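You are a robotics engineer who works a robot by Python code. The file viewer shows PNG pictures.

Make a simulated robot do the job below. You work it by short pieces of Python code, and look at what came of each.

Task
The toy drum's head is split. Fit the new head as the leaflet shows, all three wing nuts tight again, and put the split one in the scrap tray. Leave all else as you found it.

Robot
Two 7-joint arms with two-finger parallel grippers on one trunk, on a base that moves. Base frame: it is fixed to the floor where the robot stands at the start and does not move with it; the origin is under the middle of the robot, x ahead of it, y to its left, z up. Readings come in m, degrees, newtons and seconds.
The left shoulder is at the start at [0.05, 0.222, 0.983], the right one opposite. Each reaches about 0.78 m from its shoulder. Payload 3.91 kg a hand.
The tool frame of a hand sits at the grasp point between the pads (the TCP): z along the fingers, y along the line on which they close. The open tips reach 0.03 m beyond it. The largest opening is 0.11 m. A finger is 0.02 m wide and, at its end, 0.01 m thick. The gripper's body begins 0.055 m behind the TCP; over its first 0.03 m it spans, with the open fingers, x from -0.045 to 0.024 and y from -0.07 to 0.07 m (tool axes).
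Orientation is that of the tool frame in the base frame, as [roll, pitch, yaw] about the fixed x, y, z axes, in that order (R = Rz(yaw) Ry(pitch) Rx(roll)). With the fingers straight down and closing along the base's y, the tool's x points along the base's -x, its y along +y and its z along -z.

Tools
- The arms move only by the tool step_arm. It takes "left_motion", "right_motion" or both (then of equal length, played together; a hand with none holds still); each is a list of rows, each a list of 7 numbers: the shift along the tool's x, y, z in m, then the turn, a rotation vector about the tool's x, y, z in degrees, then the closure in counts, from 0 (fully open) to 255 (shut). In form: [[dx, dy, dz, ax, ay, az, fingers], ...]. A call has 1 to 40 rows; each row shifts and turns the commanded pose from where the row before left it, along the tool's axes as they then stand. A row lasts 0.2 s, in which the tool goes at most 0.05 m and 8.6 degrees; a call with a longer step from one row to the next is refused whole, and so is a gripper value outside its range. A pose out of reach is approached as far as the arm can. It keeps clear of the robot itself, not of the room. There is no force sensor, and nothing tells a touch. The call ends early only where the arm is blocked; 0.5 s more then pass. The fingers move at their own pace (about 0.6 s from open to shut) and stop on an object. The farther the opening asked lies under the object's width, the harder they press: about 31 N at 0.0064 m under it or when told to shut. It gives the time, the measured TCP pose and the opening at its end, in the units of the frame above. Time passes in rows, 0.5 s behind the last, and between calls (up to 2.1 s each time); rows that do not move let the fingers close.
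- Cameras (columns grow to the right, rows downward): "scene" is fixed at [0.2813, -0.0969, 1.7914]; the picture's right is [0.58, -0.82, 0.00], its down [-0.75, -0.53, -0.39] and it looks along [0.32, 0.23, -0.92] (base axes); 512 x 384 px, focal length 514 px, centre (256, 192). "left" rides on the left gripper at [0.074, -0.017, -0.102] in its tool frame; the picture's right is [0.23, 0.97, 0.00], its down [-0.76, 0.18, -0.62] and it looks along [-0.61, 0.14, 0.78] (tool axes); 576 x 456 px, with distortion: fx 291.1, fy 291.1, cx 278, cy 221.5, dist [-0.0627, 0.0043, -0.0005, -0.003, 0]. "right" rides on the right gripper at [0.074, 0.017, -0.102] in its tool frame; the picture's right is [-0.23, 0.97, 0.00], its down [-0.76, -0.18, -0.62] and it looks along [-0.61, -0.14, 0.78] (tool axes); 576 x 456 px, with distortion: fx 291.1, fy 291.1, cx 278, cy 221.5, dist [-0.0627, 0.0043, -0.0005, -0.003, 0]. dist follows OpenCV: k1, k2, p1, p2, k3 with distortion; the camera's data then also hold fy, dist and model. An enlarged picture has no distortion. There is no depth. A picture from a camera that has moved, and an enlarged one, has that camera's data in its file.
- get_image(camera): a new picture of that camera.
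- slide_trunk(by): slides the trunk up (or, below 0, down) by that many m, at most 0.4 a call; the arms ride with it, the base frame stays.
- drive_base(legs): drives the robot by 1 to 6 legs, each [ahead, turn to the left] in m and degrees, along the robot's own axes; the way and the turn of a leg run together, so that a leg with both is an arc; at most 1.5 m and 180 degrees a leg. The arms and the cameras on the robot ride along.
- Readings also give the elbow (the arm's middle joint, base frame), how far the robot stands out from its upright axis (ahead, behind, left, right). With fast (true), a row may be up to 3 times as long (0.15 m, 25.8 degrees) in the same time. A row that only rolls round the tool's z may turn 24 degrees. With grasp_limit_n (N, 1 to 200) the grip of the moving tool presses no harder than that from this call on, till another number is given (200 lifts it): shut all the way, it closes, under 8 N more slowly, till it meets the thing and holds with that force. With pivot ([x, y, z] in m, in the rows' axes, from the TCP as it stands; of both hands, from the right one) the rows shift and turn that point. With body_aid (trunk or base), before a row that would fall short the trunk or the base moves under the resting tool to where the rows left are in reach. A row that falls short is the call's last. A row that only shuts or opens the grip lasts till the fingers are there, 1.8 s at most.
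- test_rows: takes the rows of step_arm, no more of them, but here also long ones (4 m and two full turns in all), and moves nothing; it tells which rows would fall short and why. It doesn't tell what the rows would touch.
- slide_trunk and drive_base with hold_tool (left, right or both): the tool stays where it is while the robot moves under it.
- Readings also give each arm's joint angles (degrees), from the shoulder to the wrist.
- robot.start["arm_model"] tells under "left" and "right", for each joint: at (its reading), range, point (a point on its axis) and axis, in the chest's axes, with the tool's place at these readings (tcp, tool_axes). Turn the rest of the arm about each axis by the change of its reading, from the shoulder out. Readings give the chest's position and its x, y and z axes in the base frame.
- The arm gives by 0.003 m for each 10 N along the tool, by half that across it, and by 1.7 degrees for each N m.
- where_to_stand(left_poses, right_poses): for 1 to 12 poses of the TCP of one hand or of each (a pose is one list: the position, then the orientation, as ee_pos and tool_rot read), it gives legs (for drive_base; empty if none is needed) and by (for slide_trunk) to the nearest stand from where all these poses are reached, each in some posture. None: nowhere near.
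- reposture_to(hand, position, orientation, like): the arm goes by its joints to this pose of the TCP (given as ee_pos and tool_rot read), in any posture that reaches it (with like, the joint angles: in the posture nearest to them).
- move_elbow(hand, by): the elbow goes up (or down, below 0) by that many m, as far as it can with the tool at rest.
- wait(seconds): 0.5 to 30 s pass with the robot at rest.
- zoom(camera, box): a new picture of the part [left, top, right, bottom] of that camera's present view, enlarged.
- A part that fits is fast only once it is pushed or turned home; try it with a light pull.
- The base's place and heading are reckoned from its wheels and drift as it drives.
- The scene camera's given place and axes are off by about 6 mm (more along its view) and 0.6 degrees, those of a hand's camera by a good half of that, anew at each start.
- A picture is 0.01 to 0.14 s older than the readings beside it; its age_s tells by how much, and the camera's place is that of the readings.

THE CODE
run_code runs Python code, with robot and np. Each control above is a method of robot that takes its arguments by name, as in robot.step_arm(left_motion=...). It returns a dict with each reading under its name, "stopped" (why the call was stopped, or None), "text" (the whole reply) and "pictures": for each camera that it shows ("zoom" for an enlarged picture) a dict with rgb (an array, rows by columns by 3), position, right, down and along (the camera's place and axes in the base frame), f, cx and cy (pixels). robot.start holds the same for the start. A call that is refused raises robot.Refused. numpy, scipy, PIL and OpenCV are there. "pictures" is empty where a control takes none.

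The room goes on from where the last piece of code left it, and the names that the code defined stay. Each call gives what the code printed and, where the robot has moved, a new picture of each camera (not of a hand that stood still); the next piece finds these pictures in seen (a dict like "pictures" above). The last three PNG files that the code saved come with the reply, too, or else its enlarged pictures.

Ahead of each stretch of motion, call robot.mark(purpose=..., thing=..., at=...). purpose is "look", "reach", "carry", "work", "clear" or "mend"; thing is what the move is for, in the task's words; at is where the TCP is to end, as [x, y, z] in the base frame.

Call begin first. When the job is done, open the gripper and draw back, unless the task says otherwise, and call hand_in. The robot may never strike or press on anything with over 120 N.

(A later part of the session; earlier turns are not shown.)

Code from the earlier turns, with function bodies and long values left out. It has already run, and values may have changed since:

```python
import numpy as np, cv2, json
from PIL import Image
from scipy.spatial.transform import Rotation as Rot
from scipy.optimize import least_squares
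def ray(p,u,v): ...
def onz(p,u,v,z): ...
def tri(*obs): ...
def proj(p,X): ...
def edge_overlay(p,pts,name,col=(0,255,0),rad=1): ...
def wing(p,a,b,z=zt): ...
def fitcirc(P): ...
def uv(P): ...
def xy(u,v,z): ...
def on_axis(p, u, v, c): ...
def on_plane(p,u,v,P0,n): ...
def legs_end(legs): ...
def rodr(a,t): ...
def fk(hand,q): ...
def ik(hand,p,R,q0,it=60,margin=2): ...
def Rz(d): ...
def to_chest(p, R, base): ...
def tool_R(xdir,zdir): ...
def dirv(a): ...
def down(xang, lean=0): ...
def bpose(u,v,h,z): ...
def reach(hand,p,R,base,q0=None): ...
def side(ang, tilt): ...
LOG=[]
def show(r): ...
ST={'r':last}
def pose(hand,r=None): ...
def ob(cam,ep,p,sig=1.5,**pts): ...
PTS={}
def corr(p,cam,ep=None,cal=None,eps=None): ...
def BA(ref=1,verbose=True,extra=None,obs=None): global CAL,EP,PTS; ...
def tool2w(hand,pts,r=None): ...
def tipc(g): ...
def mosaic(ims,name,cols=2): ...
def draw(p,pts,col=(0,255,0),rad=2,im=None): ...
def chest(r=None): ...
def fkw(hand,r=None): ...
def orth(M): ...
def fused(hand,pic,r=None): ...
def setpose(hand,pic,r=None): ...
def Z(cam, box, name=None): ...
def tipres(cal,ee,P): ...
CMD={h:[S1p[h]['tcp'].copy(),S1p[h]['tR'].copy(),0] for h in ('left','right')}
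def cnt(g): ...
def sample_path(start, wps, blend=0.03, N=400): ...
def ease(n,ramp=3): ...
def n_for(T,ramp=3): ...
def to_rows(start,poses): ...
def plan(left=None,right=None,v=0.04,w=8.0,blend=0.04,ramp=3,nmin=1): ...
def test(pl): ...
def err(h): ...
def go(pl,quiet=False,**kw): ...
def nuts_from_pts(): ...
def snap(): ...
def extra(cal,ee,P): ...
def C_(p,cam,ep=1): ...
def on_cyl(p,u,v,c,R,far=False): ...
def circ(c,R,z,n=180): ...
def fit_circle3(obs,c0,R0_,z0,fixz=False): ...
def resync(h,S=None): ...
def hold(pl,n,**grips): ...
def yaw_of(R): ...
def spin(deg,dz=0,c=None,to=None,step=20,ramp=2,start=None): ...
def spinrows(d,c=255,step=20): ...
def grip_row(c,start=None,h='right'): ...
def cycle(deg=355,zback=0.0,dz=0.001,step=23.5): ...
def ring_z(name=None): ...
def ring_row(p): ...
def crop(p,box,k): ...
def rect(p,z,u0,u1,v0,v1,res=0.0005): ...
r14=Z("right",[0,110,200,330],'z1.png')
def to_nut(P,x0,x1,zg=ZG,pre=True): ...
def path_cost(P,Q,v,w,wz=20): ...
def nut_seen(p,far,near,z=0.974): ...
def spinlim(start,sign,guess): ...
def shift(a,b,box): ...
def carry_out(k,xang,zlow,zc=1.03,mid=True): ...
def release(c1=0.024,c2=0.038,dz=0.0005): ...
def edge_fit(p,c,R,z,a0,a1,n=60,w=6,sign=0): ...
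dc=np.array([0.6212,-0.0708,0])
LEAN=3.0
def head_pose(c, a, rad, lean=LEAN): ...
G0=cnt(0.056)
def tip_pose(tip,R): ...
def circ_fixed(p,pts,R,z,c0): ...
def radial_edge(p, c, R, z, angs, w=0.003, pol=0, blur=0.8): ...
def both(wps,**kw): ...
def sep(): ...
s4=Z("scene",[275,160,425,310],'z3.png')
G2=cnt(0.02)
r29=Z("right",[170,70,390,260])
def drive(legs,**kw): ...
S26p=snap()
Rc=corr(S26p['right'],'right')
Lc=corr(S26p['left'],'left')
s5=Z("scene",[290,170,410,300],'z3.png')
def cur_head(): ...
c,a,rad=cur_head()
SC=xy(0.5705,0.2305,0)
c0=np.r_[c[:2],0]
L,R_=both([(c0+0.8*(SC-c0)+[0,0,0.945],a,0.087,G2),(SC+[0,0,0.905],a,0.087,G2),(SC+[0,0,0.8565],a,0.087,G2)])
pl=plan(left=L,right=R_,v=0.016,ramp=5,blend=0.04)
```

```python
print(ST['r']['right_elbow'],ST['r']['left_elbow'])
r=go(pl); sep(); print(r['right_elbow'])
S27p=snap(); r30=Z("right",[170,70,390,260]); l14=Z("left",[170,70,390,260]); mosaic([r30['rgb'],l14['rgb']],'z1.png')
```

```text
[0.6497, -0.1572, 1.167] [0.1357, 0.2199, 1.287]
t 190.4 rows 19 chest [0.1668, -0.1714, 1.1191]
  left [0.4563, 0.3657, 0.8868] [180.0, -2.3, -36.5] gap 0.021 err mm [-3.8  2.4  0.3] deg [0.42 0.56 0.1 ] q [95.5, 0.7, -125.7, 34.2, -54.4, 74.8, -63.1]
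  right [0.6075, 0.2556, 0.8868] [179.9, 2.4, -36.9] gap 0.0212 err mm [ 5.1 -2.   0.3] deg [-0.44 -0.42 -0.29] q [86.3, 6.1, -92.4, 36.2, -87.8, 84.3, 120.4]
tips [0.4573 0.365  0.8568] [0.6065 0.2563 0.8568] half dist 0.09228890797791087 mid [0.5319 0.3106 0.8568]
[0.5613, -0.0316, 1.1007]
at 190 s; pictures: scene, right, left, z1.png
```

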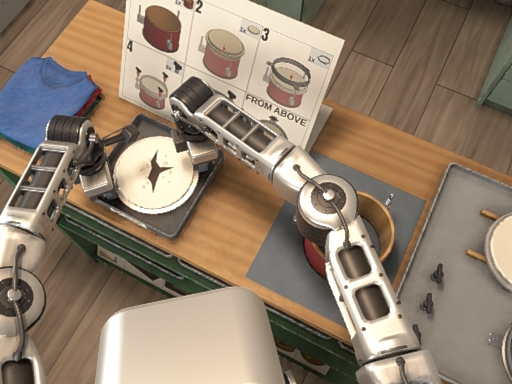

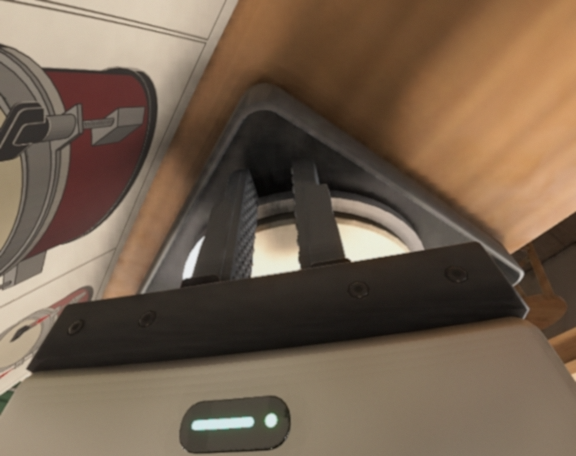

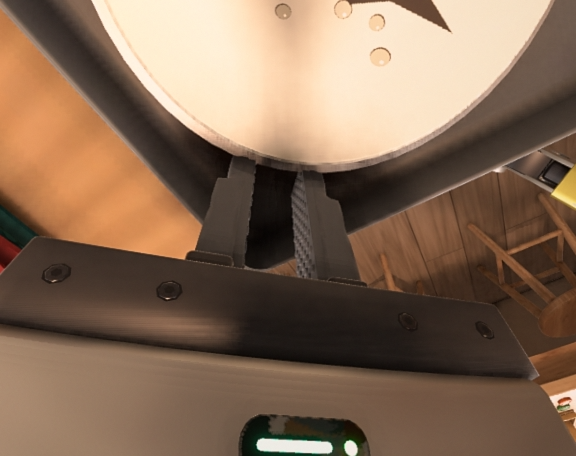

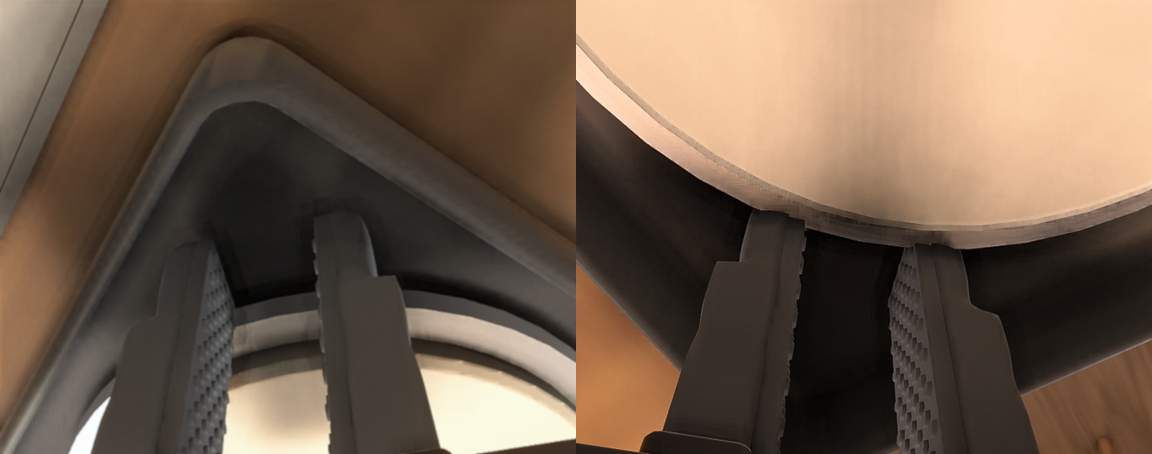

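```python
L,R_=both([(SC+[0,0,0.8543],a,0.090,G2),(SC+[0,0,0.8543],a,0.0975,G2)])
pl=plan(left=L,right=R_,v=0.003,ramp=1,blend=0)
robot.mark(purpose="clear",thing="split head, lying in the scrap tray",at=(R_[1][0]+[0,0,0.13]).round(3).tolist())
fw=dirv(a-90)
r=go(pl,quiet=True); sep()
L,R_=both([(SC+[0,0,0.895],a,0.0985,G2),(SC-fw*0.04+[0,0,0.995],a,0.101,G0)])
pl=plan(left=L,right=R_,v=0.03,ramp=3,blend=0.02)
r=go(pl,grasp_limit_n=200); sep()
S28p=snap(); s6=Z("scene",[90,110,240,250],'z1.png')
```

```text
tips [0.4528 0.3691 0.8552] [0.6091 0.2523 0.8545] half dist 0.09758804913748838 mid [0.531  0.3107 0.8549]
t 194.1 rows 8 chest [0.1671, -0.1719, 1.1199]
  left [0.4243, 0.3391, 1.0255] [-180.0, -2.9, -36.6] gap 0.0559 err mm [-0.8 -0.4  0.5] deg [0.06 0.08 0.  ] q [115.5, 10.6, -123.1, 56.0, -51.3, 81.6, -54.9]
  right [0.5896, 0.2176, 1.0238] [-179.7, 3.1, -36.6] gap 0.0563 err mm [-0.1  0.4 -1.2] deg [ 0.3  -0.1  -0.01] q [99.3, 17.2, -87.9, 57.7, -82.8, 96.6, 131.6]
tips [0.4255 0.3382 0.9955] [0.5884 0.2187 0.9938] half dist 0.10100515652063691 mid [0.507  0.2784 0.9947]
at 194 s; pictures: scene, right, left, z1.png
```

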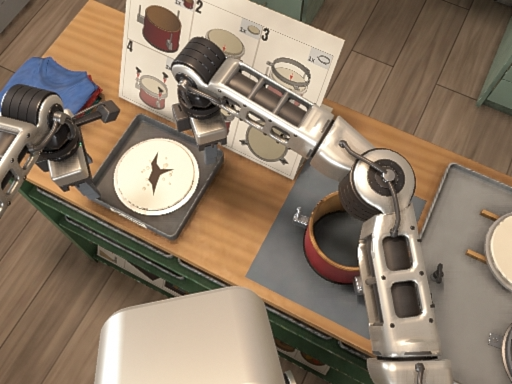

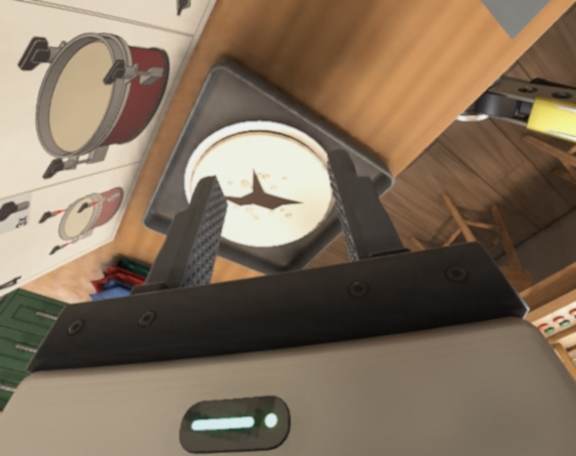

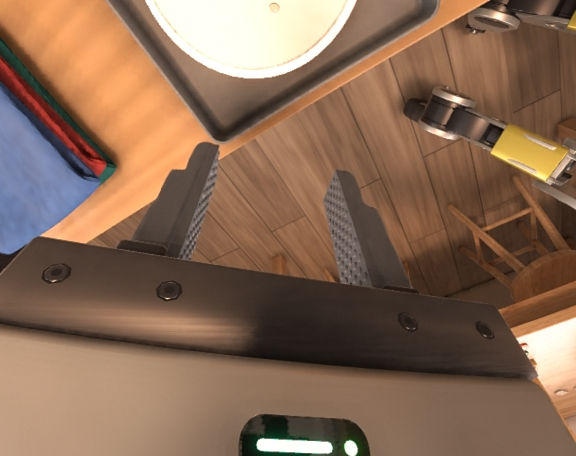

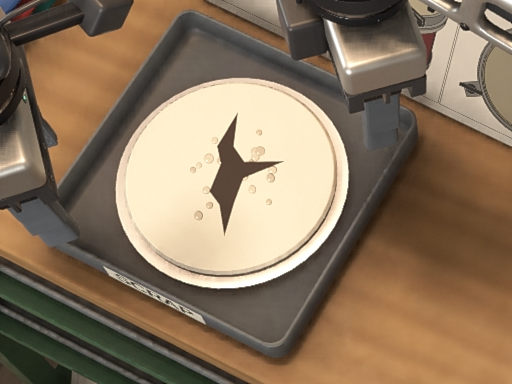

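```python
Rc=corr(S28p['right'],'right'); Lc=corr(S28p['left'],'left')
lz=Z("left",[390,0,576,200],'z1.png'); rz=Z("right",[430,50,576,170],'z2.png')
cc,BB=chest()
def rel(P): return BB.T@(P-np.r_[cc[:2],0])
for q in [(450,207),(466,257),(515,178)]: P=onz(Lc,*q,0); print('stool foot',uv(P),rel(P))
for q in [(278,256),(325,272)]: P=onz(Lc,*q,0); print('other',uv(P),rel(P))
for z in (0.05,0.1,0.3,0.39): print(z,'black',rel(onz(Lc,405,108,z)),'knee',rel(onz(Lc,421,112,z)),'Rknee',rel(onz(Lc,468,15,z)))
```

```text
stool foot [-0.5422 -0.0757  0.    ] [-0.3969  0.568  -0.    ]
stool foot [-0.9326 -0.0797  0.    ] [-0.6748  0.8422  0.    ]
stool foot [-0.5503 -0.3825  0.    ] [-0.6203  0.3576  0.    ]
other [-0.3565  0.7798  0.    ] [ 0.341   1.0389 -0.0001]
other [-0.5986  0.6265  0.    ] [ 0.0617  1.1027 -0.0001]
0.05 black [0.0535 0.1917 0.05  ] knee [-0.0121  0.1906  0.05  ] Rknee [-0.0209 -0.1285  0.05  ]
0.1 black [0.0779 0.1842 0.1   ] knee [0.0153 0.1831 0.1   ] Rknee [ 0.007  -0.1211  0.1   ]
0.3 black [0.1755 0.1542 0.3   ] knee [0.1251 0.1534 0.3   ] Rknee [ 0.1184 -0.0917  0.3   ]
0.39 black [0.2194 0.1407 0.39  ] knee [0.1745 0.14   0.39  ] Rknee [ 0.1685 -0.0784  0.39  ]
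at 194 s; pictures: z1.png, z2.png
```

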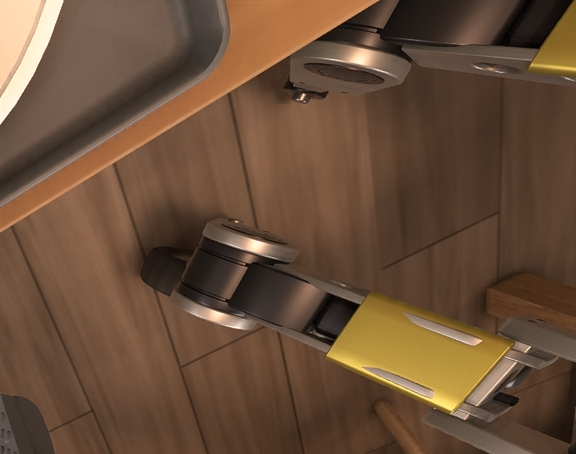

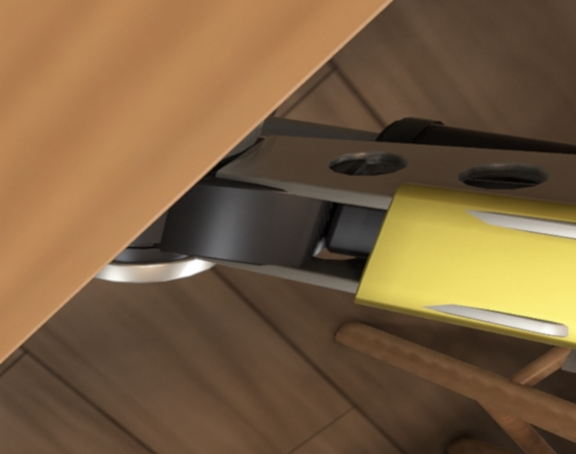

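```python
robot.mark(purpose="reach",thing="new head",at=(xy(0.70,-0.47,1.02)-dirv(80)*0.1).round(3).tolist())
r=drive([[-0.17,-25],[0.18,-38.5]]); sep()
S29p=snap()
```

```text
t 201.5 stopped in leg 2: the robot was blocked (the scanner: something stands in the base's way); the commanded pose is now the measured one base [0.1924, -0.2523, -4.9] [ 0.154  -0.2774  0.    ] chest [ 0.1894 -0.2515  1.1204] -4.84 out [0.62, 0.293, 0.336, 0.354]
  left [0.7617, -0.2018, 1.0271] [180.0, -3.0, -95.0] gap 0.0559 err [1.6 0.9 1.6] [ 0.    0.   -0.05]
  right [0.743, -0.4083, 1.0248] [-179.9, 3.1, -95.0] gap 0.0563 err [ 0.6 -1.2 -0.7] [ 0.09 -0.11 -0.05]
tips [ 0.7616 -0.2034  0.9971] [ 0.7432 -0.4067  0.9948] half dist 0.10207619874341602 mid [ 0.7524 -0.305   0.996 ]
at 202 s; pictures: scene, right, left
```

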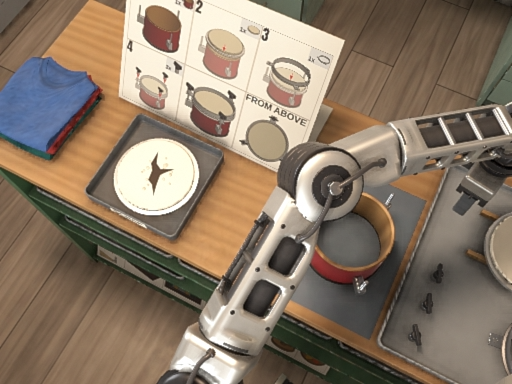

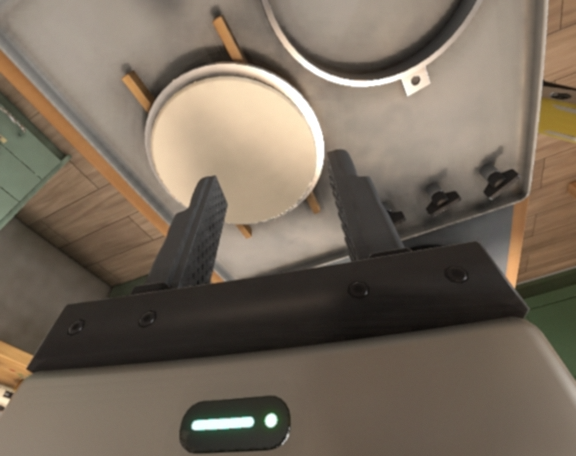

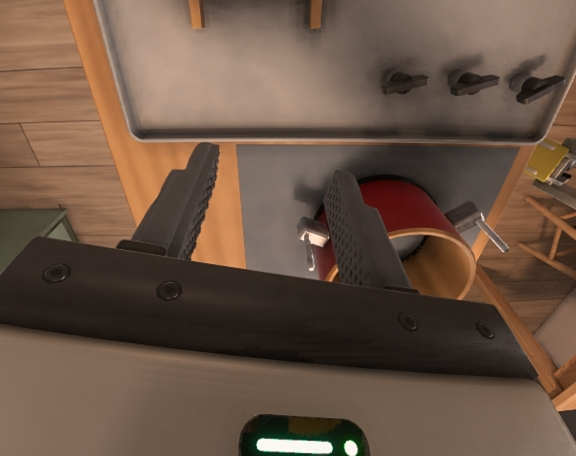

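```python
r31=Z("right",[110,5,345,250],'z1.png'); l15=Z("left",[170,0,350,80],'z2.png'); s7=Z("scene",[452,190,512,310],'z3.png')
resync('left',S29p); resync('right',S29p)
```

```text
at 202 s; pictures: z1.png, z2.png, z3.png
```

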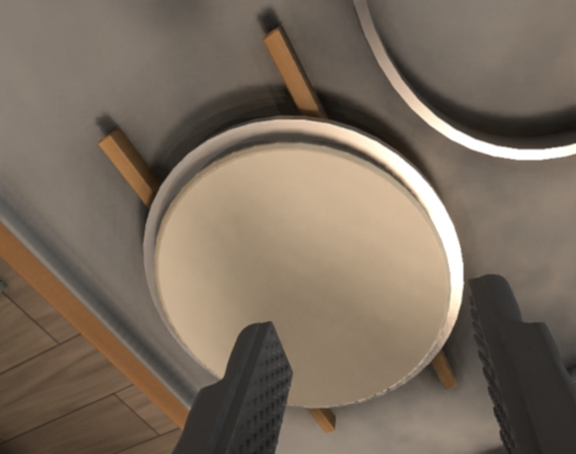

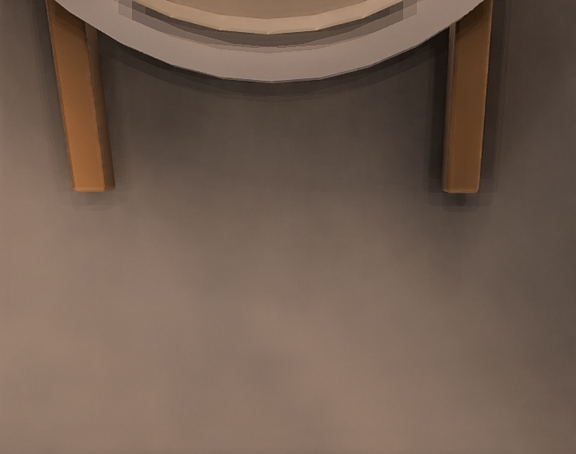

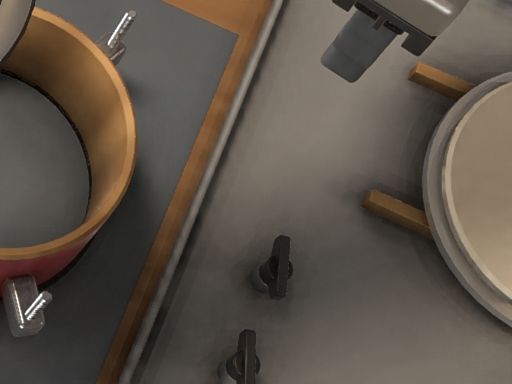

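```python
r31c=corr(r31,'right'); l15c=corr(l15,'left'); r14c=corr(r14,'right')
for a_,b_ in [((74,190),(326,432)),((104,191),(335,428)),((448,192),(446,389)),((479,192),(458,386))]:
    X,e=tri((l15c,*a_),(r31c,*b_)); print(uv(X),e)
b=onz(r14c,471,235,0.8543); print('stick foot',uv(b),'top',on_axis(r14c,463,257,b), 'top far',uv(onz(r14c,460,275,0.8643)))
print('stick foot l15',uv(onz(l15c,115,187,0.8543)),uv(onz(l15c,443,190,0.8543)))
rimR=[(146,230),(170,175),(230,129),(290,118),(360,133),(430,189),(463,265),(450,330)]
print('rim top',fit_circle3([(r31c,rimR),(l15c,[(60,4),(130,47),(200,73),(275,82),(350,73),(420,47),(480,8)])],xy(0.733,-0.478,0),0.084,0.87))
print('rim top fixed z',fit_circle3([(r31c,rimR),(l15c,[(60,4),(130,47),(200,73),(275,82),(350,73),(420,47),(480,8)])],xy(0.733,-0.478,0),0.084,0.8703,True))
print('r14',fit_circle3([(r14c,[(50,46),(150,87),(250,154),(330,234),(371,300)])],xy(0.733,-0.478,0),0.084,0.8703,True))
for q in [(264,39),(280,34),(99,144),(110,135)]: print('right ends',uv(onz(r31c,*q,0.8643)))
```

```text
[ 0.7845 -0.372   0.866 ] [0.0003, 0.0003]
[ 0.7775 -0.3717  0.8649] [0.0003, 0.0003]
[ 0.6942 -0.3707  0.866 ] [0.0, 0.0]
[ 0.6864 -0.3705  0.8669] [0.0004, 0.0004]
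stick foot [ 0.6879 -0.3719  0.8543] top (np.float64(0.8658780322266363), np.float64(8.360716001940382e-05)) top far [ 0.6985 -0.3711  0.8643]
stick foot l15 [ 0.7771 -0.3724  0.8543] [ 0.6943 -0.3708  0.8543]
rim top (array([ 0.7953, -0.3647,  0.0842,  0.8724]), array([ 0.1, -0.2,  0.2,  0.3,  0.1, -1. ,  0.3, -0.1, -0.1, -0.2, -0.1,
       -0.1,  0.1,  0.4,  0.5]))
rim top fixed z (array([ 0.7954, -0.3646,  0.0842]), array([ 0.7, -0.1,  0.1, -0. , -0.3, -1.1,  0.6,  0.7, -0.2, -0.3, -0.3,
       -0.3, -0.1,  0.3,  0.4]))
r14 (array([ 0.8095, -0.3739,  0.0945]), array([-0.5,  0.9,  0.1, -0.8,  0.4]))
right ends [ 0.6918 -0.5793  0.8643]
right ends [ 0.685  -0.5778  0.8643]
right ends [ 0.7827 -0.5801  0.8643]
right ends [ 0.7753 -0.5807  0.8643]
at 202 s; pictures: none, as the robot has not moved
```

```python
PITCH=6.0
def head_pose(c,a,rad,lean=LEAN):
    d=dirv(a); Pm=Rot.from_rotvec(-d*np.radians(PITCH)).as_matrix(); RLh=Pm@down(a+180,-lean); RRh=Pm@down(a+180,lean)
    return (np.array(c)+d*rad-RLh[:,2]*0.03,RLh),(np.array(c)-d*rad-RRh[:,2]*0.03,RRh)
NH=np.array([0.7953,-0.3647,0.8615]); aN=93.0; G3=cnt(0.032)
L,R_=both([(NH+[-0.004,0.004,0.06],aN,0.103,G3),(NH,aN,0.102,G3)])
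print(L[1][1][:,2],R_[1][1][:,2])
pl=plan(left=L,right=R_,v=0.022,ramp=4,blend=0.03); print(len(pl['left']),test(pl))
cc,BB=chest(); hd=np.degrees(np.arctan2(BB[1,0],BB[0,0]))
for h,w_ in (('left',L[1]),('right',R_[1])): print(h,reach(h,w_[0],w_[1],(cc[0],cc[1],hd,cc[2]),ST['r'][h+'_joint angles']))
L2,R2=both([(NH,aN,0.0875,G3)])
for h,w_ in (('left',L2[0]),('right',R2[0])): print(h,reach(h,w_[0],w_[1],(cc[0],cc[1],hd,cc[2]),ST['r'][h+'_joint angles']))
```

```text
[ 0.107  -0.0468 -0.9932] [ 0.1015  0.0577 -0.9932]
12 every row is in reach
left (array([ 100.,   -1., -128.,   46.,  -57.,   65.,  -44.]), 0)
right (array([ 86.,  17., -91.,  43., -90.,  79., 109.]), 0)
left (array([  99.,   -4., -128.,   42.,  -56.,   66.,  -45.]), 0)
right (array([ 86.,  15., -91.,  44., -90.,  79., 110.]), 0)
at 202 s; pictures: scene
```

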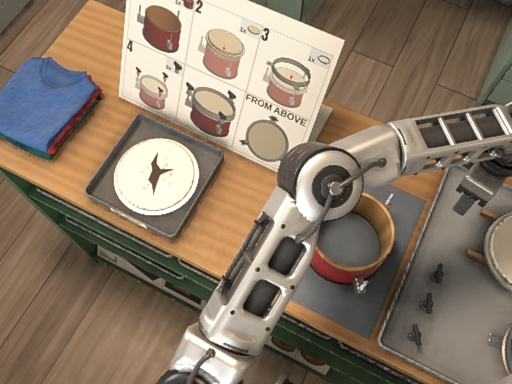

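```python
robot.mark(purpose="reach",thing="new head, between both hands",at=R_[1][0].round(3).tolist())
r=go(pl); sep()
S30p=snap(); r32=Z("right",[170,70,390,260]); l16=Z("left",[170,70,390,260]); mosaic([r32['rgb'],l16['rgb']],'z1.png')
```

```text
t 204.3 rows 12 chest [0.1898, -0.2497, 1.1231]
  left [0.7856, -0.262, 0.89] [-174.1, -2.8, -87.3] gap 0.0319 err mm [-1.2 -0.6 -1.3] deg [0.18 0.12 0.01] q [98.3, 0.0, -124.1, 45.8, -61.6, 66.6, -43.1]
  right [0.7977, -0.4681, 0.8902] [-174.1, 2.9, -86.8] gap 0.033 err mm [ 0.1  0.2 -1.1] deg [-0.09  0.1  -0.11] q [85.9, 16.7, -91.2, 43.2, -90.1, 78.9, 108.5]
tips [ 0.7887 -0.2633  0.8602] [ 0.8007 -0.4664  0.8604] half dist 0.10173030061859971 mid [ 0.7947 -0.3649  0.8603]
at 204 s; pictures: scene, right, left, z1.png
```

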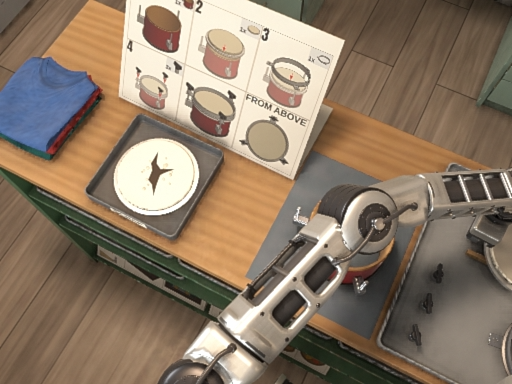

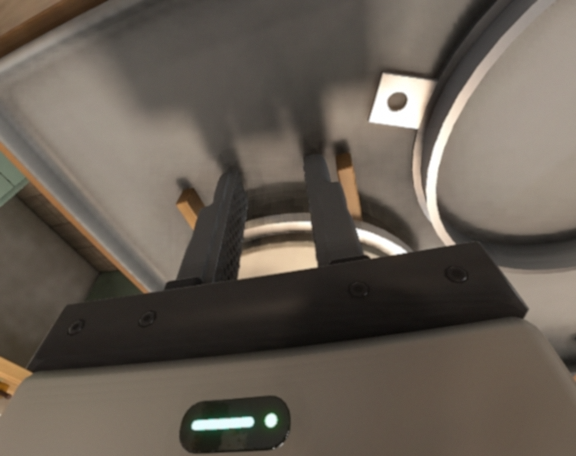

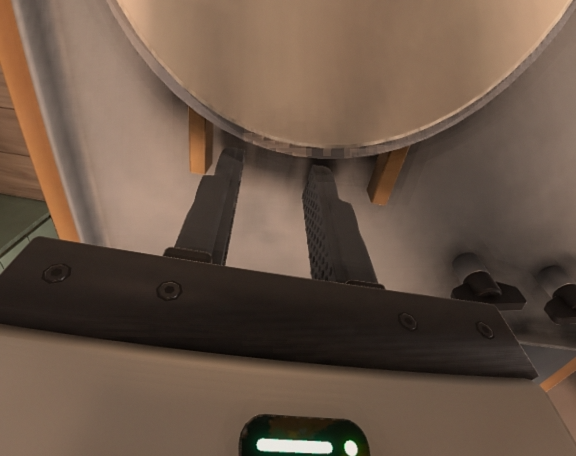

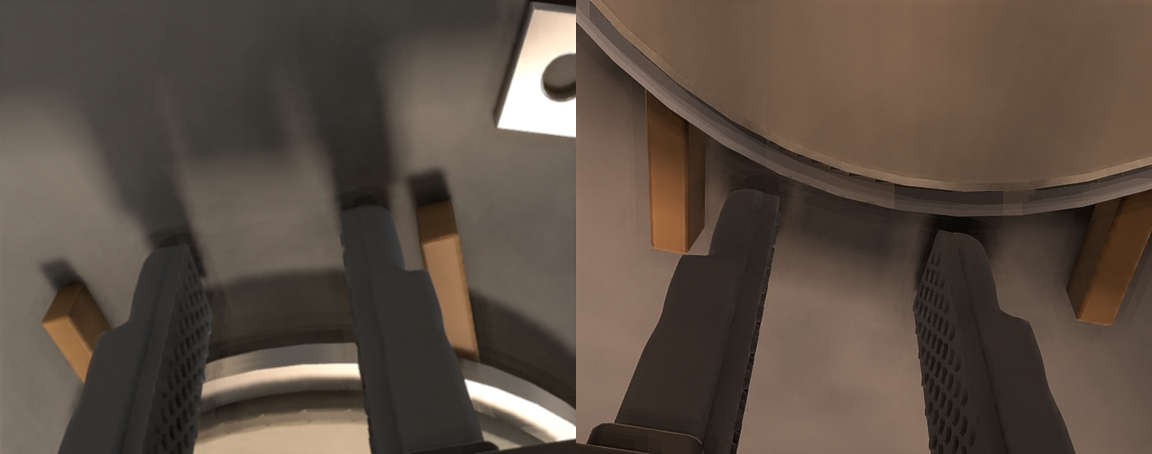

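```python
l16c=corr(l16,'left'); print(circ_fixed(l16c,[(20,40),(80,100),(160,160),(260,198),(380,215),(480,208),(560,186)],0.084,0.872,NH))
resync('left',S30p); resync('right',S30p)
NH=np.array([0.7951,-0.3647,0.8615]); RAD=0.0872
L,R_=both([(NH,aN,RAD,G3)])
pl=plan(left=L,right=R_,v=0.004,ramp=2)
robot.mark(purpose="reach",thing="new head: take its rim between both hands",at=R_[0][0].round(3).tolist())
r=go(pl); sep()
L,R_=both([(NH+[0,0,0.02],aN,RAD,G3)])
robot.mark(purpose="carry",thing="new head to the drum shell",at=[0.64,-0.16,0.96])
if np.linalg.norm(err('left')[1][:2])>0.3 and np.linalg.norm(err('right')[1][:2])>0.3:
    r=go(plan(left=L,right=R_,v=0.008,ramp=3)); sep()
S31p=snap(); r33=Z("right",[170,70,390,260]); l17=Z("left",[170,70,390,260]); mosaic([r33['rgb'],l17['rgb']],'z1.png')
```

```text
(array([ 0.7953, -0.3639]), array([-1. , -0.1,  1. ,  0.4, -0. , -0.1, -0.5]))
t 205.9 rows 6 chest [0.1897, -0.2498, 1.1231]
  left [0.788, -0.2711, 0.8932] [-173.9, -2.9, -87.2] gap 0.032 err mm [0.7 5.1 1.9] deg [ 0.09 -0.09  0.12] q [97.7, -1.9, -123.8, 43.1, -61.5, 67.4, -43.2]
  right [0.7963, -0.4558, 0.8946] [-173.9, 2.4, -87.0] gap 0.0326 err mm [-0.3 -2.3  3.3] deg [-0.58 -0.12 -0.32] q [86.2, 15.6, -91.5, 44.0, -90.5, 79.2, 110.8]
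tips [ 0.7913 -0.2725  0.8634] [ 0.7994 -0.4544  0.8648] half dist 0.09105848301298752 mid [ 0.7953 -0.3634  0.8641]
at 206 s; pictures: scene, right, left, z1.png
```

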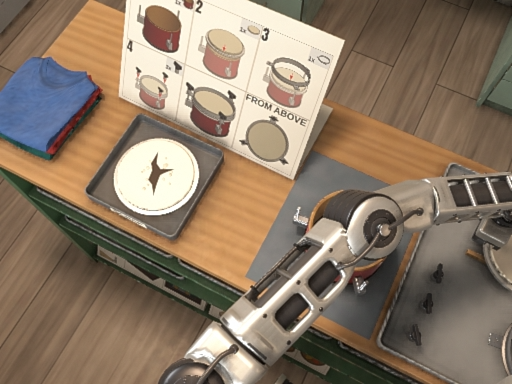

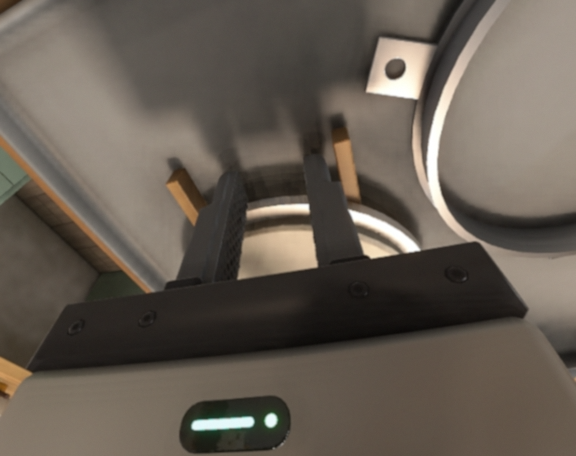

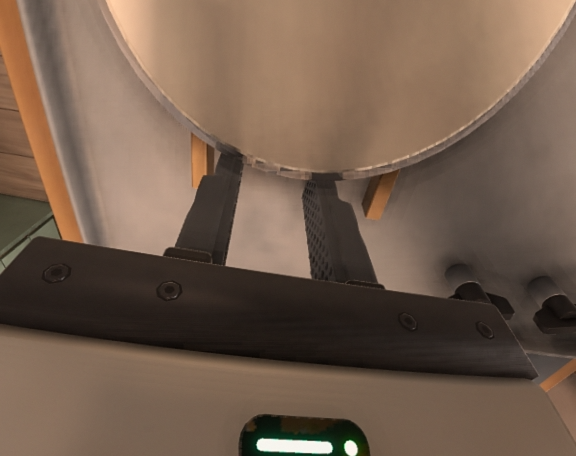

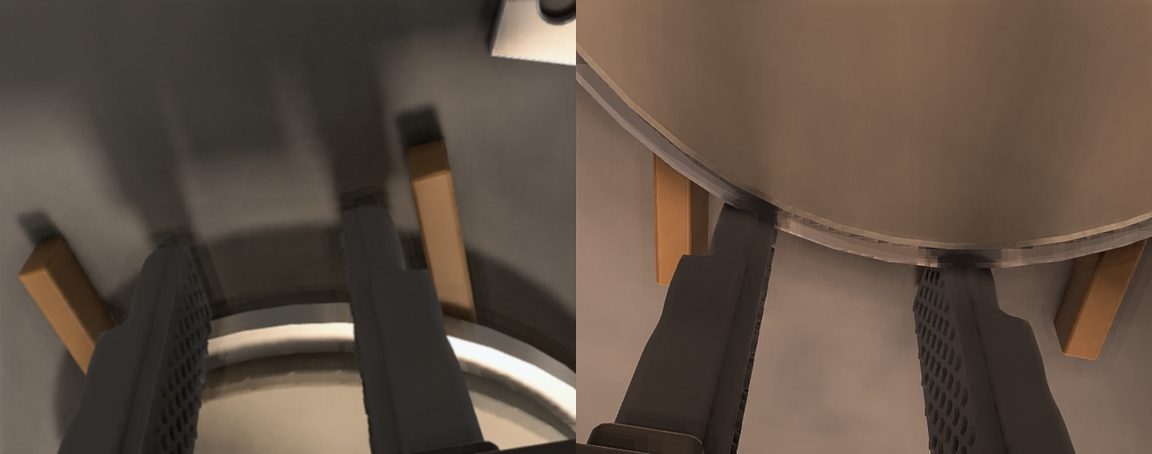

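```python
r33c=corr(r33,'right'); l17c=corr(l17,'left')
def fit_head(obs,c0,z0,tilt=True):
    # obs: (pic, pts, R, dz); unknown centre, z of the rim's bottom, slopes
    def res(x):
        n=np.array([-x[3],-x[4],1.]); n/=np.linalg.norm(n); out=[]
        for p,pts,R,dz in obs:
            c=np.array(x[:3])+n*dz
            out+=[(np.linalg.norm(on_plane(p,*q,c,n)-c)-R)*1000 for q in pts]
        return np.r_[out,x[3]/0.03*(1 if tilt else 100),x[4]/0.03*(1 if tilt else 100)]
    s=least_squares(res,[c0[0],c0[1],z0,0,0],x_scale=0.001); return s.x,s.fun.round(1)
print(fit_head([(r33c,[(215,321),(260,309),(300,304),(345,303),(460,318),(520,338),(570,372)],0.084,0),(r33c,[(215,341),(260,330),(300,325),(345,323),(460,338),(520,359),(570,389)],0.084,0.006),
                (l17c,[(5,83),(70,146),(130,194),(215,233),(280,256),(325,264),(440,265),(500,255),(565,238)],0.084,0.006)],NH,0.866))
```

```text
(array([ 0.7959, -0.3619,  0.8677,  0.0143, -0.004 ]), array([ 0.3,  0.7,  0.7,  0.5,  0.7,  1. , -0. , -0.9, -0.6, -0.6, -0.4,
       -0.3, -0.3, -0.7, -0.2, -0.1,  0.6, -0.2,  0.2,  0.1, -0.1, -0.2,
        0. ,  0.5, -0.1]))
at 206 s; pictures: none, as the robot has not moved
```

```python
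bx=np.r_[ST['r']['robot x, y, heading'][:2],0]; TURN=32.0
pre=bx+Rz(-TURN)@(np.array([0.6212,-0.0710,0])-bx)
L,R_=both([(NH+[0,0,0.035],aN,RAD,G3),(np.r_[(NH+0.45*(pre-NH))[:2],0.975],aN-10,RAD,G3),(pre+[0,0,0.985],103.2-TURN,RAD,G3)])
pl=plan(left=L,right=R_,v=0.02,w=4,ramp=4,blend=0.03); print(len(pl['left']),test(pl))
r=go(pl); sep()
S32p=snap(); r34=Z("right",[170,70,390,260]); l18=Z("left",[170,70,390,260]); mosaic([r34['rgb'],l18['rgb']],'z1.png')
```

```text
17 every row is in reach
t 209.6 rows 17 chest [0.19, -0.2512, 1.1213]
  left [0.6798, -0.2349, 1.0139] [-173.5, -2.2, -108.5] gap 0.0323 err mm [ 2.   5.8 -0.9] deg [ 0.58 -0.72  0.64] q [121.6, 17.8, -118.9, 86.9, -61.1, 69.6, -45.4]
  right [0.6198, -0.4106, 1.0148] [-173.8, 2.3, -108.7] gap 0.0327 err mm [-0.7 -1.8  0. ] deg [-0.71  0.04 -0.22] q [100.4, 36.6, -87.1, 104.2, -85.5, 93.6, 171.9]
tips [ 0.6827 -0.2371  0.9841] [ 0.6233 -0.4105  0.985 ] half dist 0.09166676760206277 mid [ 0.653  -0.3238  0.9846]
at 210 s; pictures: scene, right, left, z1.png
```

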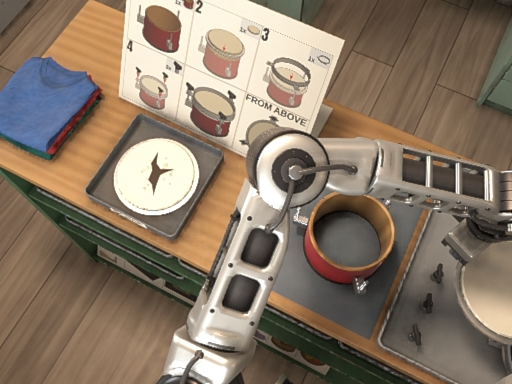

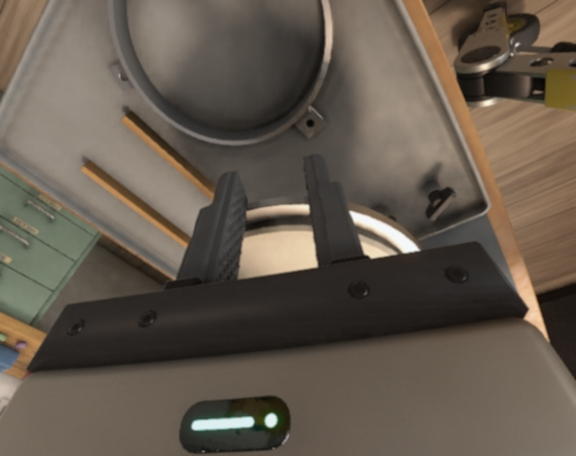

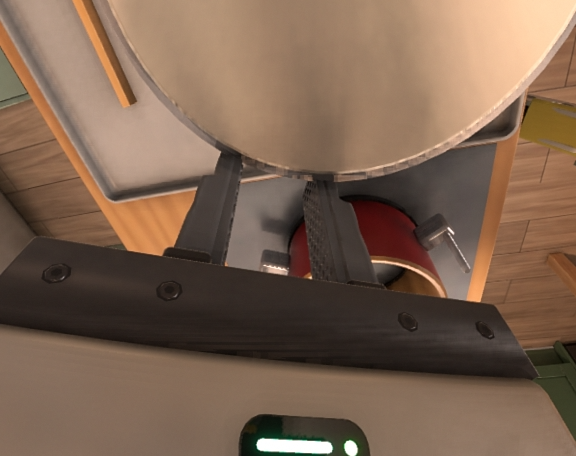

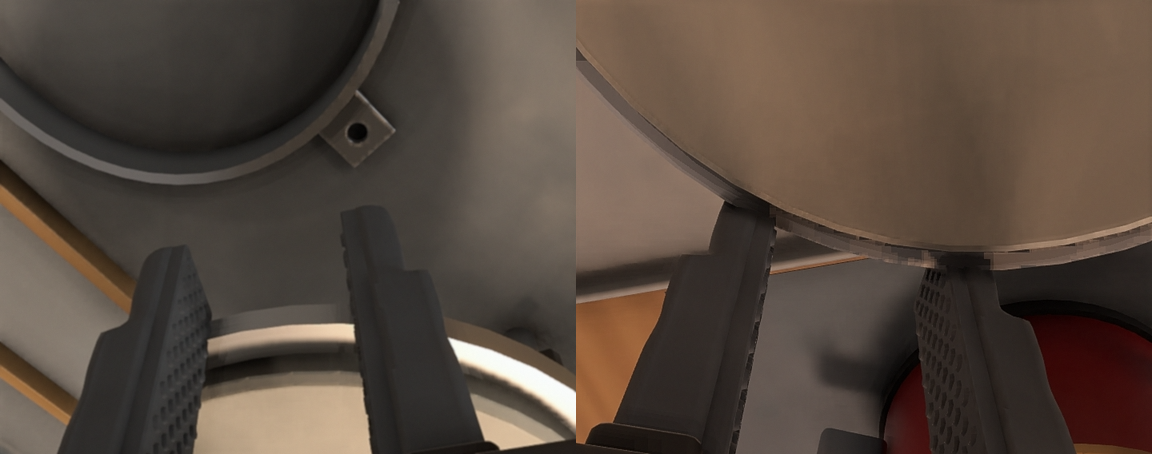

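```python
r=drive([[-0.02,32.0]]); sep()
S33p=snap(); r35=Z("right",[150,70,430,280],'z1.png'); l19=Z("left",[170,70,390,260],'z2.png'); s8=Z("scene",[275,160,425,310],'z3.png')
```

```text
t 216.8 None base [0.1714, -0.2537, 27.2] [ 0.133  -0.2758  0.    ] chest [ 0.1705 -0.2535  1.1196] 27.24 out [0.541, 0.293, 0.367, 0.443]
  left [0.5777, 0.0186, 1.0143] [-173.6, -2.3, -76.7] gap 0.0323 err [-0.5  4.1  1.2] [ 0.75 -0.23  0.35]
  right [0.6183, -0.1609, 1.0155] [-174.0, 2.4, -76.7] gap 0.0327 err [-0.7 -2.6  2.4] [-0.57 -0.13 -0.3 ]
tips [0.5812 0.0182 0.9845] [ 0.6211 -0.159   0.9857] half dist 0.09079535239961868 mid [ 0.6011 -0.0704  0.9851]
at 217 s; pictures: scene, right, left, z1.png, z2.png, z3.png
```

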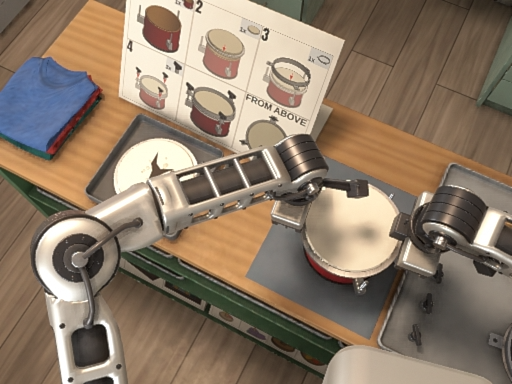

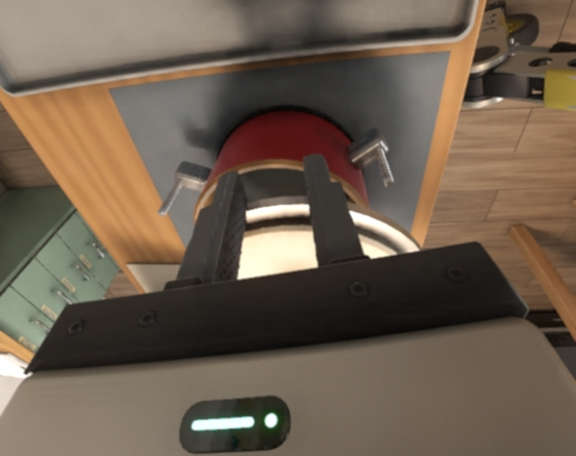

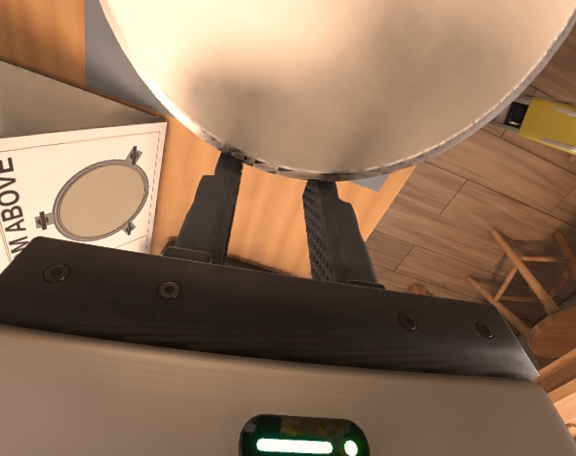

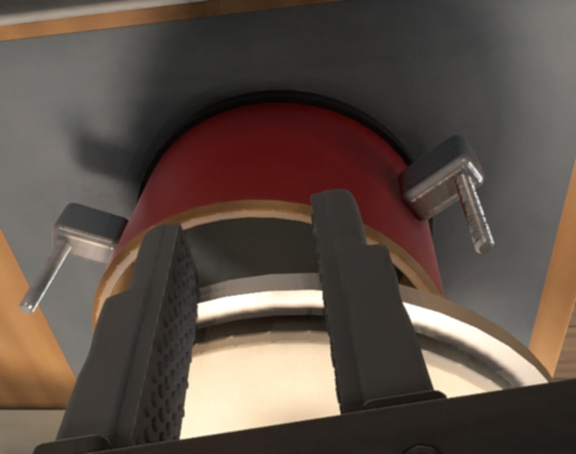

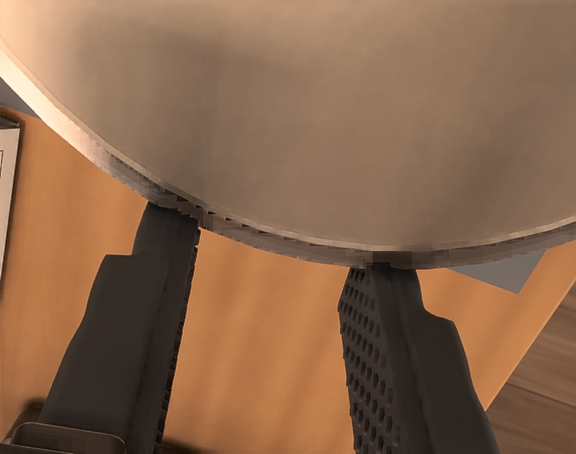

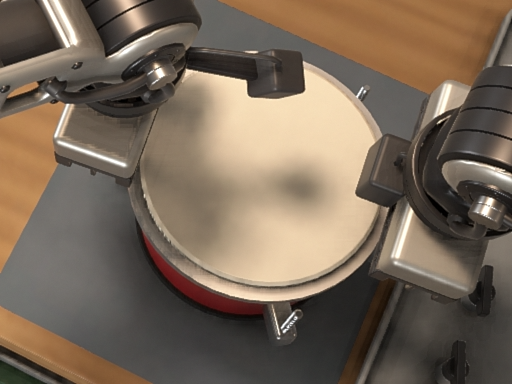

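```python
r35c=corr(r35,'right'); r29c=corr(r29,'right'); s5c=corr(s5,'scene')
print('ep1 shell top',fit_circle3([(s5c,[(247,59),(175,85),(136,160),(160,250),(260,297),(350,272),(388,195),(340,90)]),(r29c,[(220,246),(270,224),(310,216),(380,218),(450,248),(500,287),(527,320)])],dc,0.074,0.944))
print('ep1 C',onz(r29c,53,339,0.9525),'scene studs',[onz(s5c,*q,0.9525) for q in [(106,113),(306,332),(383,73)]])
Cn=onz(r35c,27,309,0.9525); Bn=onz(r35c,484,249,0.9525); print('now C',Cn,'B',Bn,np.linalg.norm(Cn-Bn))
print('now shell',circ_fixed(r35c,[(94,310),(110,262),(135,237),(190,209),(250,199),(305,204),(375,229),(420,267),(440,292)],0.074,0.944,dc))
print('mat',onz(corr(S33p['right'],'right'),109,89,0.851),PTS['mfr'],onz(corr(S33p['right'],'right'),451,51,0.851),PTS['mnr'],onz(corr(l19,'left'),518,294,0.851),PTS['mnl'])
big=Z("right",[340,120,420,200],'z1.png'); big2=Z("right",[150,150,230,230],'z2.png')
```

```text
ep1 shell top (array([ 0.6223, -0.0703,  0.0746,  0.9394]), array([-0.4, -0.4, -0.8,  2.7,  0.2,  1.8,  0.9,  0.3, -0.6,  0.4,  0.6,
        0.3, -2.2, -2.3, -0.4]))
ep1 C [ 0.7151 -0.1001  0.9525] scene studs [array([0.5982, 0.0239, 0.9525]), array([ 0.5507, -0.1393,  0.9525]), array([ 0.714 , -0.0992,  0.9525])]
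now C [ 0.7131 -0.1006  0.9525] B [ 0.5509 -0.139   0.9525] 0.1667429168388863
now shell (array([ 0.6206, -0.0741]), array([-1.1,  0.1,  0.1,  0.3,  0.4,  0.1,  0. , -0.9, -0.2]))
mat [ 0.7893 -0.1602  0.851 ] [ 0.7917 -0.1598  0.851 ] [ 0.496  -0.1987  0.851 ] [ 0.4975 -0.1982  0.8485] [0.4659 0.0476 0.851 ] [0.4662 0.0477 0.8506]
at 217 s; pictures: z1.png, z2.png
```

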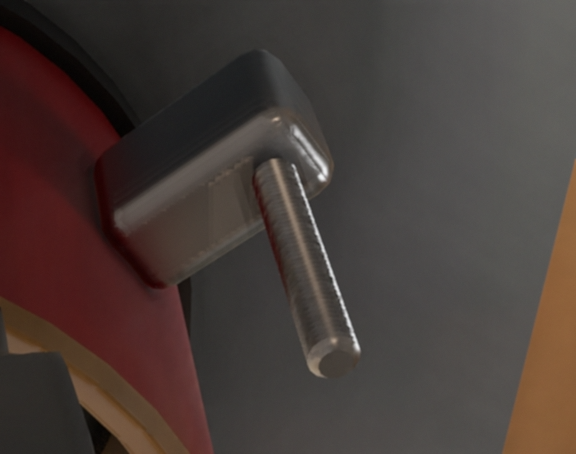

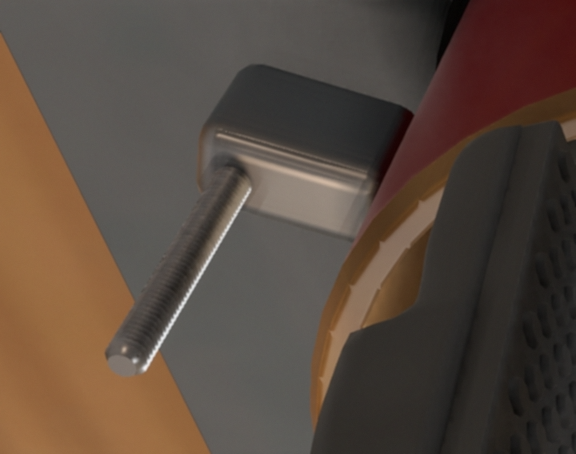

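```python
Bn=onz(corr(big,'right'),337,363,0.9525); Cn=onz(corr(big2,'right'),124,366,0.9525); m=(Bn+Cn)/2; t=(Cn-Bn)/np.linalg.norm(Cn-Bn); nrm=np.array([-t[1],t[0],0])
dcn=m+nrm*0.0489; print(Bn,Cn,np.linalg.norm(Cn-Bn),dcn,np.degrees(np.arctan2(nrm[1],nrm[0])))
l19c=corr(l19,'left')
hx=fit_head([(r35c,[(205,287),(250,278),(310,274),(410,286),(470,313),(530,355)],0.084,0),(r35c,[(205,303),(250,294),(310,290),(410,303),(470,329),(530,369)],0.084,0.006),
                (l19c,[(5,83),(70,146),(130,196),(215,237),(280,258),(325,266),(440,268),(500,259),(565,242)],0.084,0.006)],[0.601,-0.07],0.989); print(hx)
c,a,rad=cur_head(); print(c,a,rad)
```

```text
[ 0.5505 -0.1394  0.9525] [ 0.7137 -0.1001  0.9525] 0.1678991785208029 [ 0.6207 -0.0722  0.9525] 103.5313386294249
(array([ 0.6018, -0.0689,  0.9882, -0.0047, -0.0099]), array([ 0.3,  0.2,  0.3,  1. , -0.1,  0.3, -0.6, -0.5, -0.2,  0.2, -0.9,
       -0.4, -0.3, -0.4,  0.6,  0. ,  0.1, -0.1, -0.2, -0.1,  0.1, -0.2,
       -0.3]))
[ 0.6016 -0.0712  0.9833] 103.28573944676916 0.08720000000000003
at 217 s; pictures: none, as the robot has not moved
```

```python
TG=np.array([0.6208,-0.0733,0.9445])
L,R_=both([(TG+[0,0,0.022],103.3,RAD,G3),(TG,103.3,RAD,G3)])
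pl=plan(left=L,right=R_,v=0.009,ramp=3,blend=0.015); print(len(pl['left']),test(pl))
r=go(pl); sep()
S34p=snap(); r36=Z("right",[150,70,450,290],'z1.png'); l20=Z("left",[170,70,390,260],'z2.png'); s9=Z("scene",[275,160,425,310]); mosaic([s4['rgb'],s9['rgb']],'z3.png')
```

```text
8 every row is in reach
t 218.8 rows 8 chest [0.1703, -0.2538, 1.1196]
  left [0.5959, 0.0149, 0.9762] [-173.6, -2.5, -76.7] gap 0.0323 err mm [-1.4  2.5  1.9] deg [ 0.56 -0.27  0.33] q [116.3, 14.7, -120.0, 82.9, -63.5, 66.5, -46.0]
  right [0.6376, -0.1637, 0.9783] [-173.8, 2.2, -76.7] gap 0.0327 err mm [-0.6 -3.3  4. ] deg [-0.72 -0.37 -0.32] q [96.2, 37.8, -89.4, 102.7, -89.9, 89.8, 169.0]
tips [0.5995 0.0144 0.9464] [ 0.6405 -0.1618  0.9485] half dist 0.0904792610588543 mid [ 0.62   -0.0737  0.9475]
at 219 s; pictures: scene, right, left, z1.png, z2.png, z3.png
```

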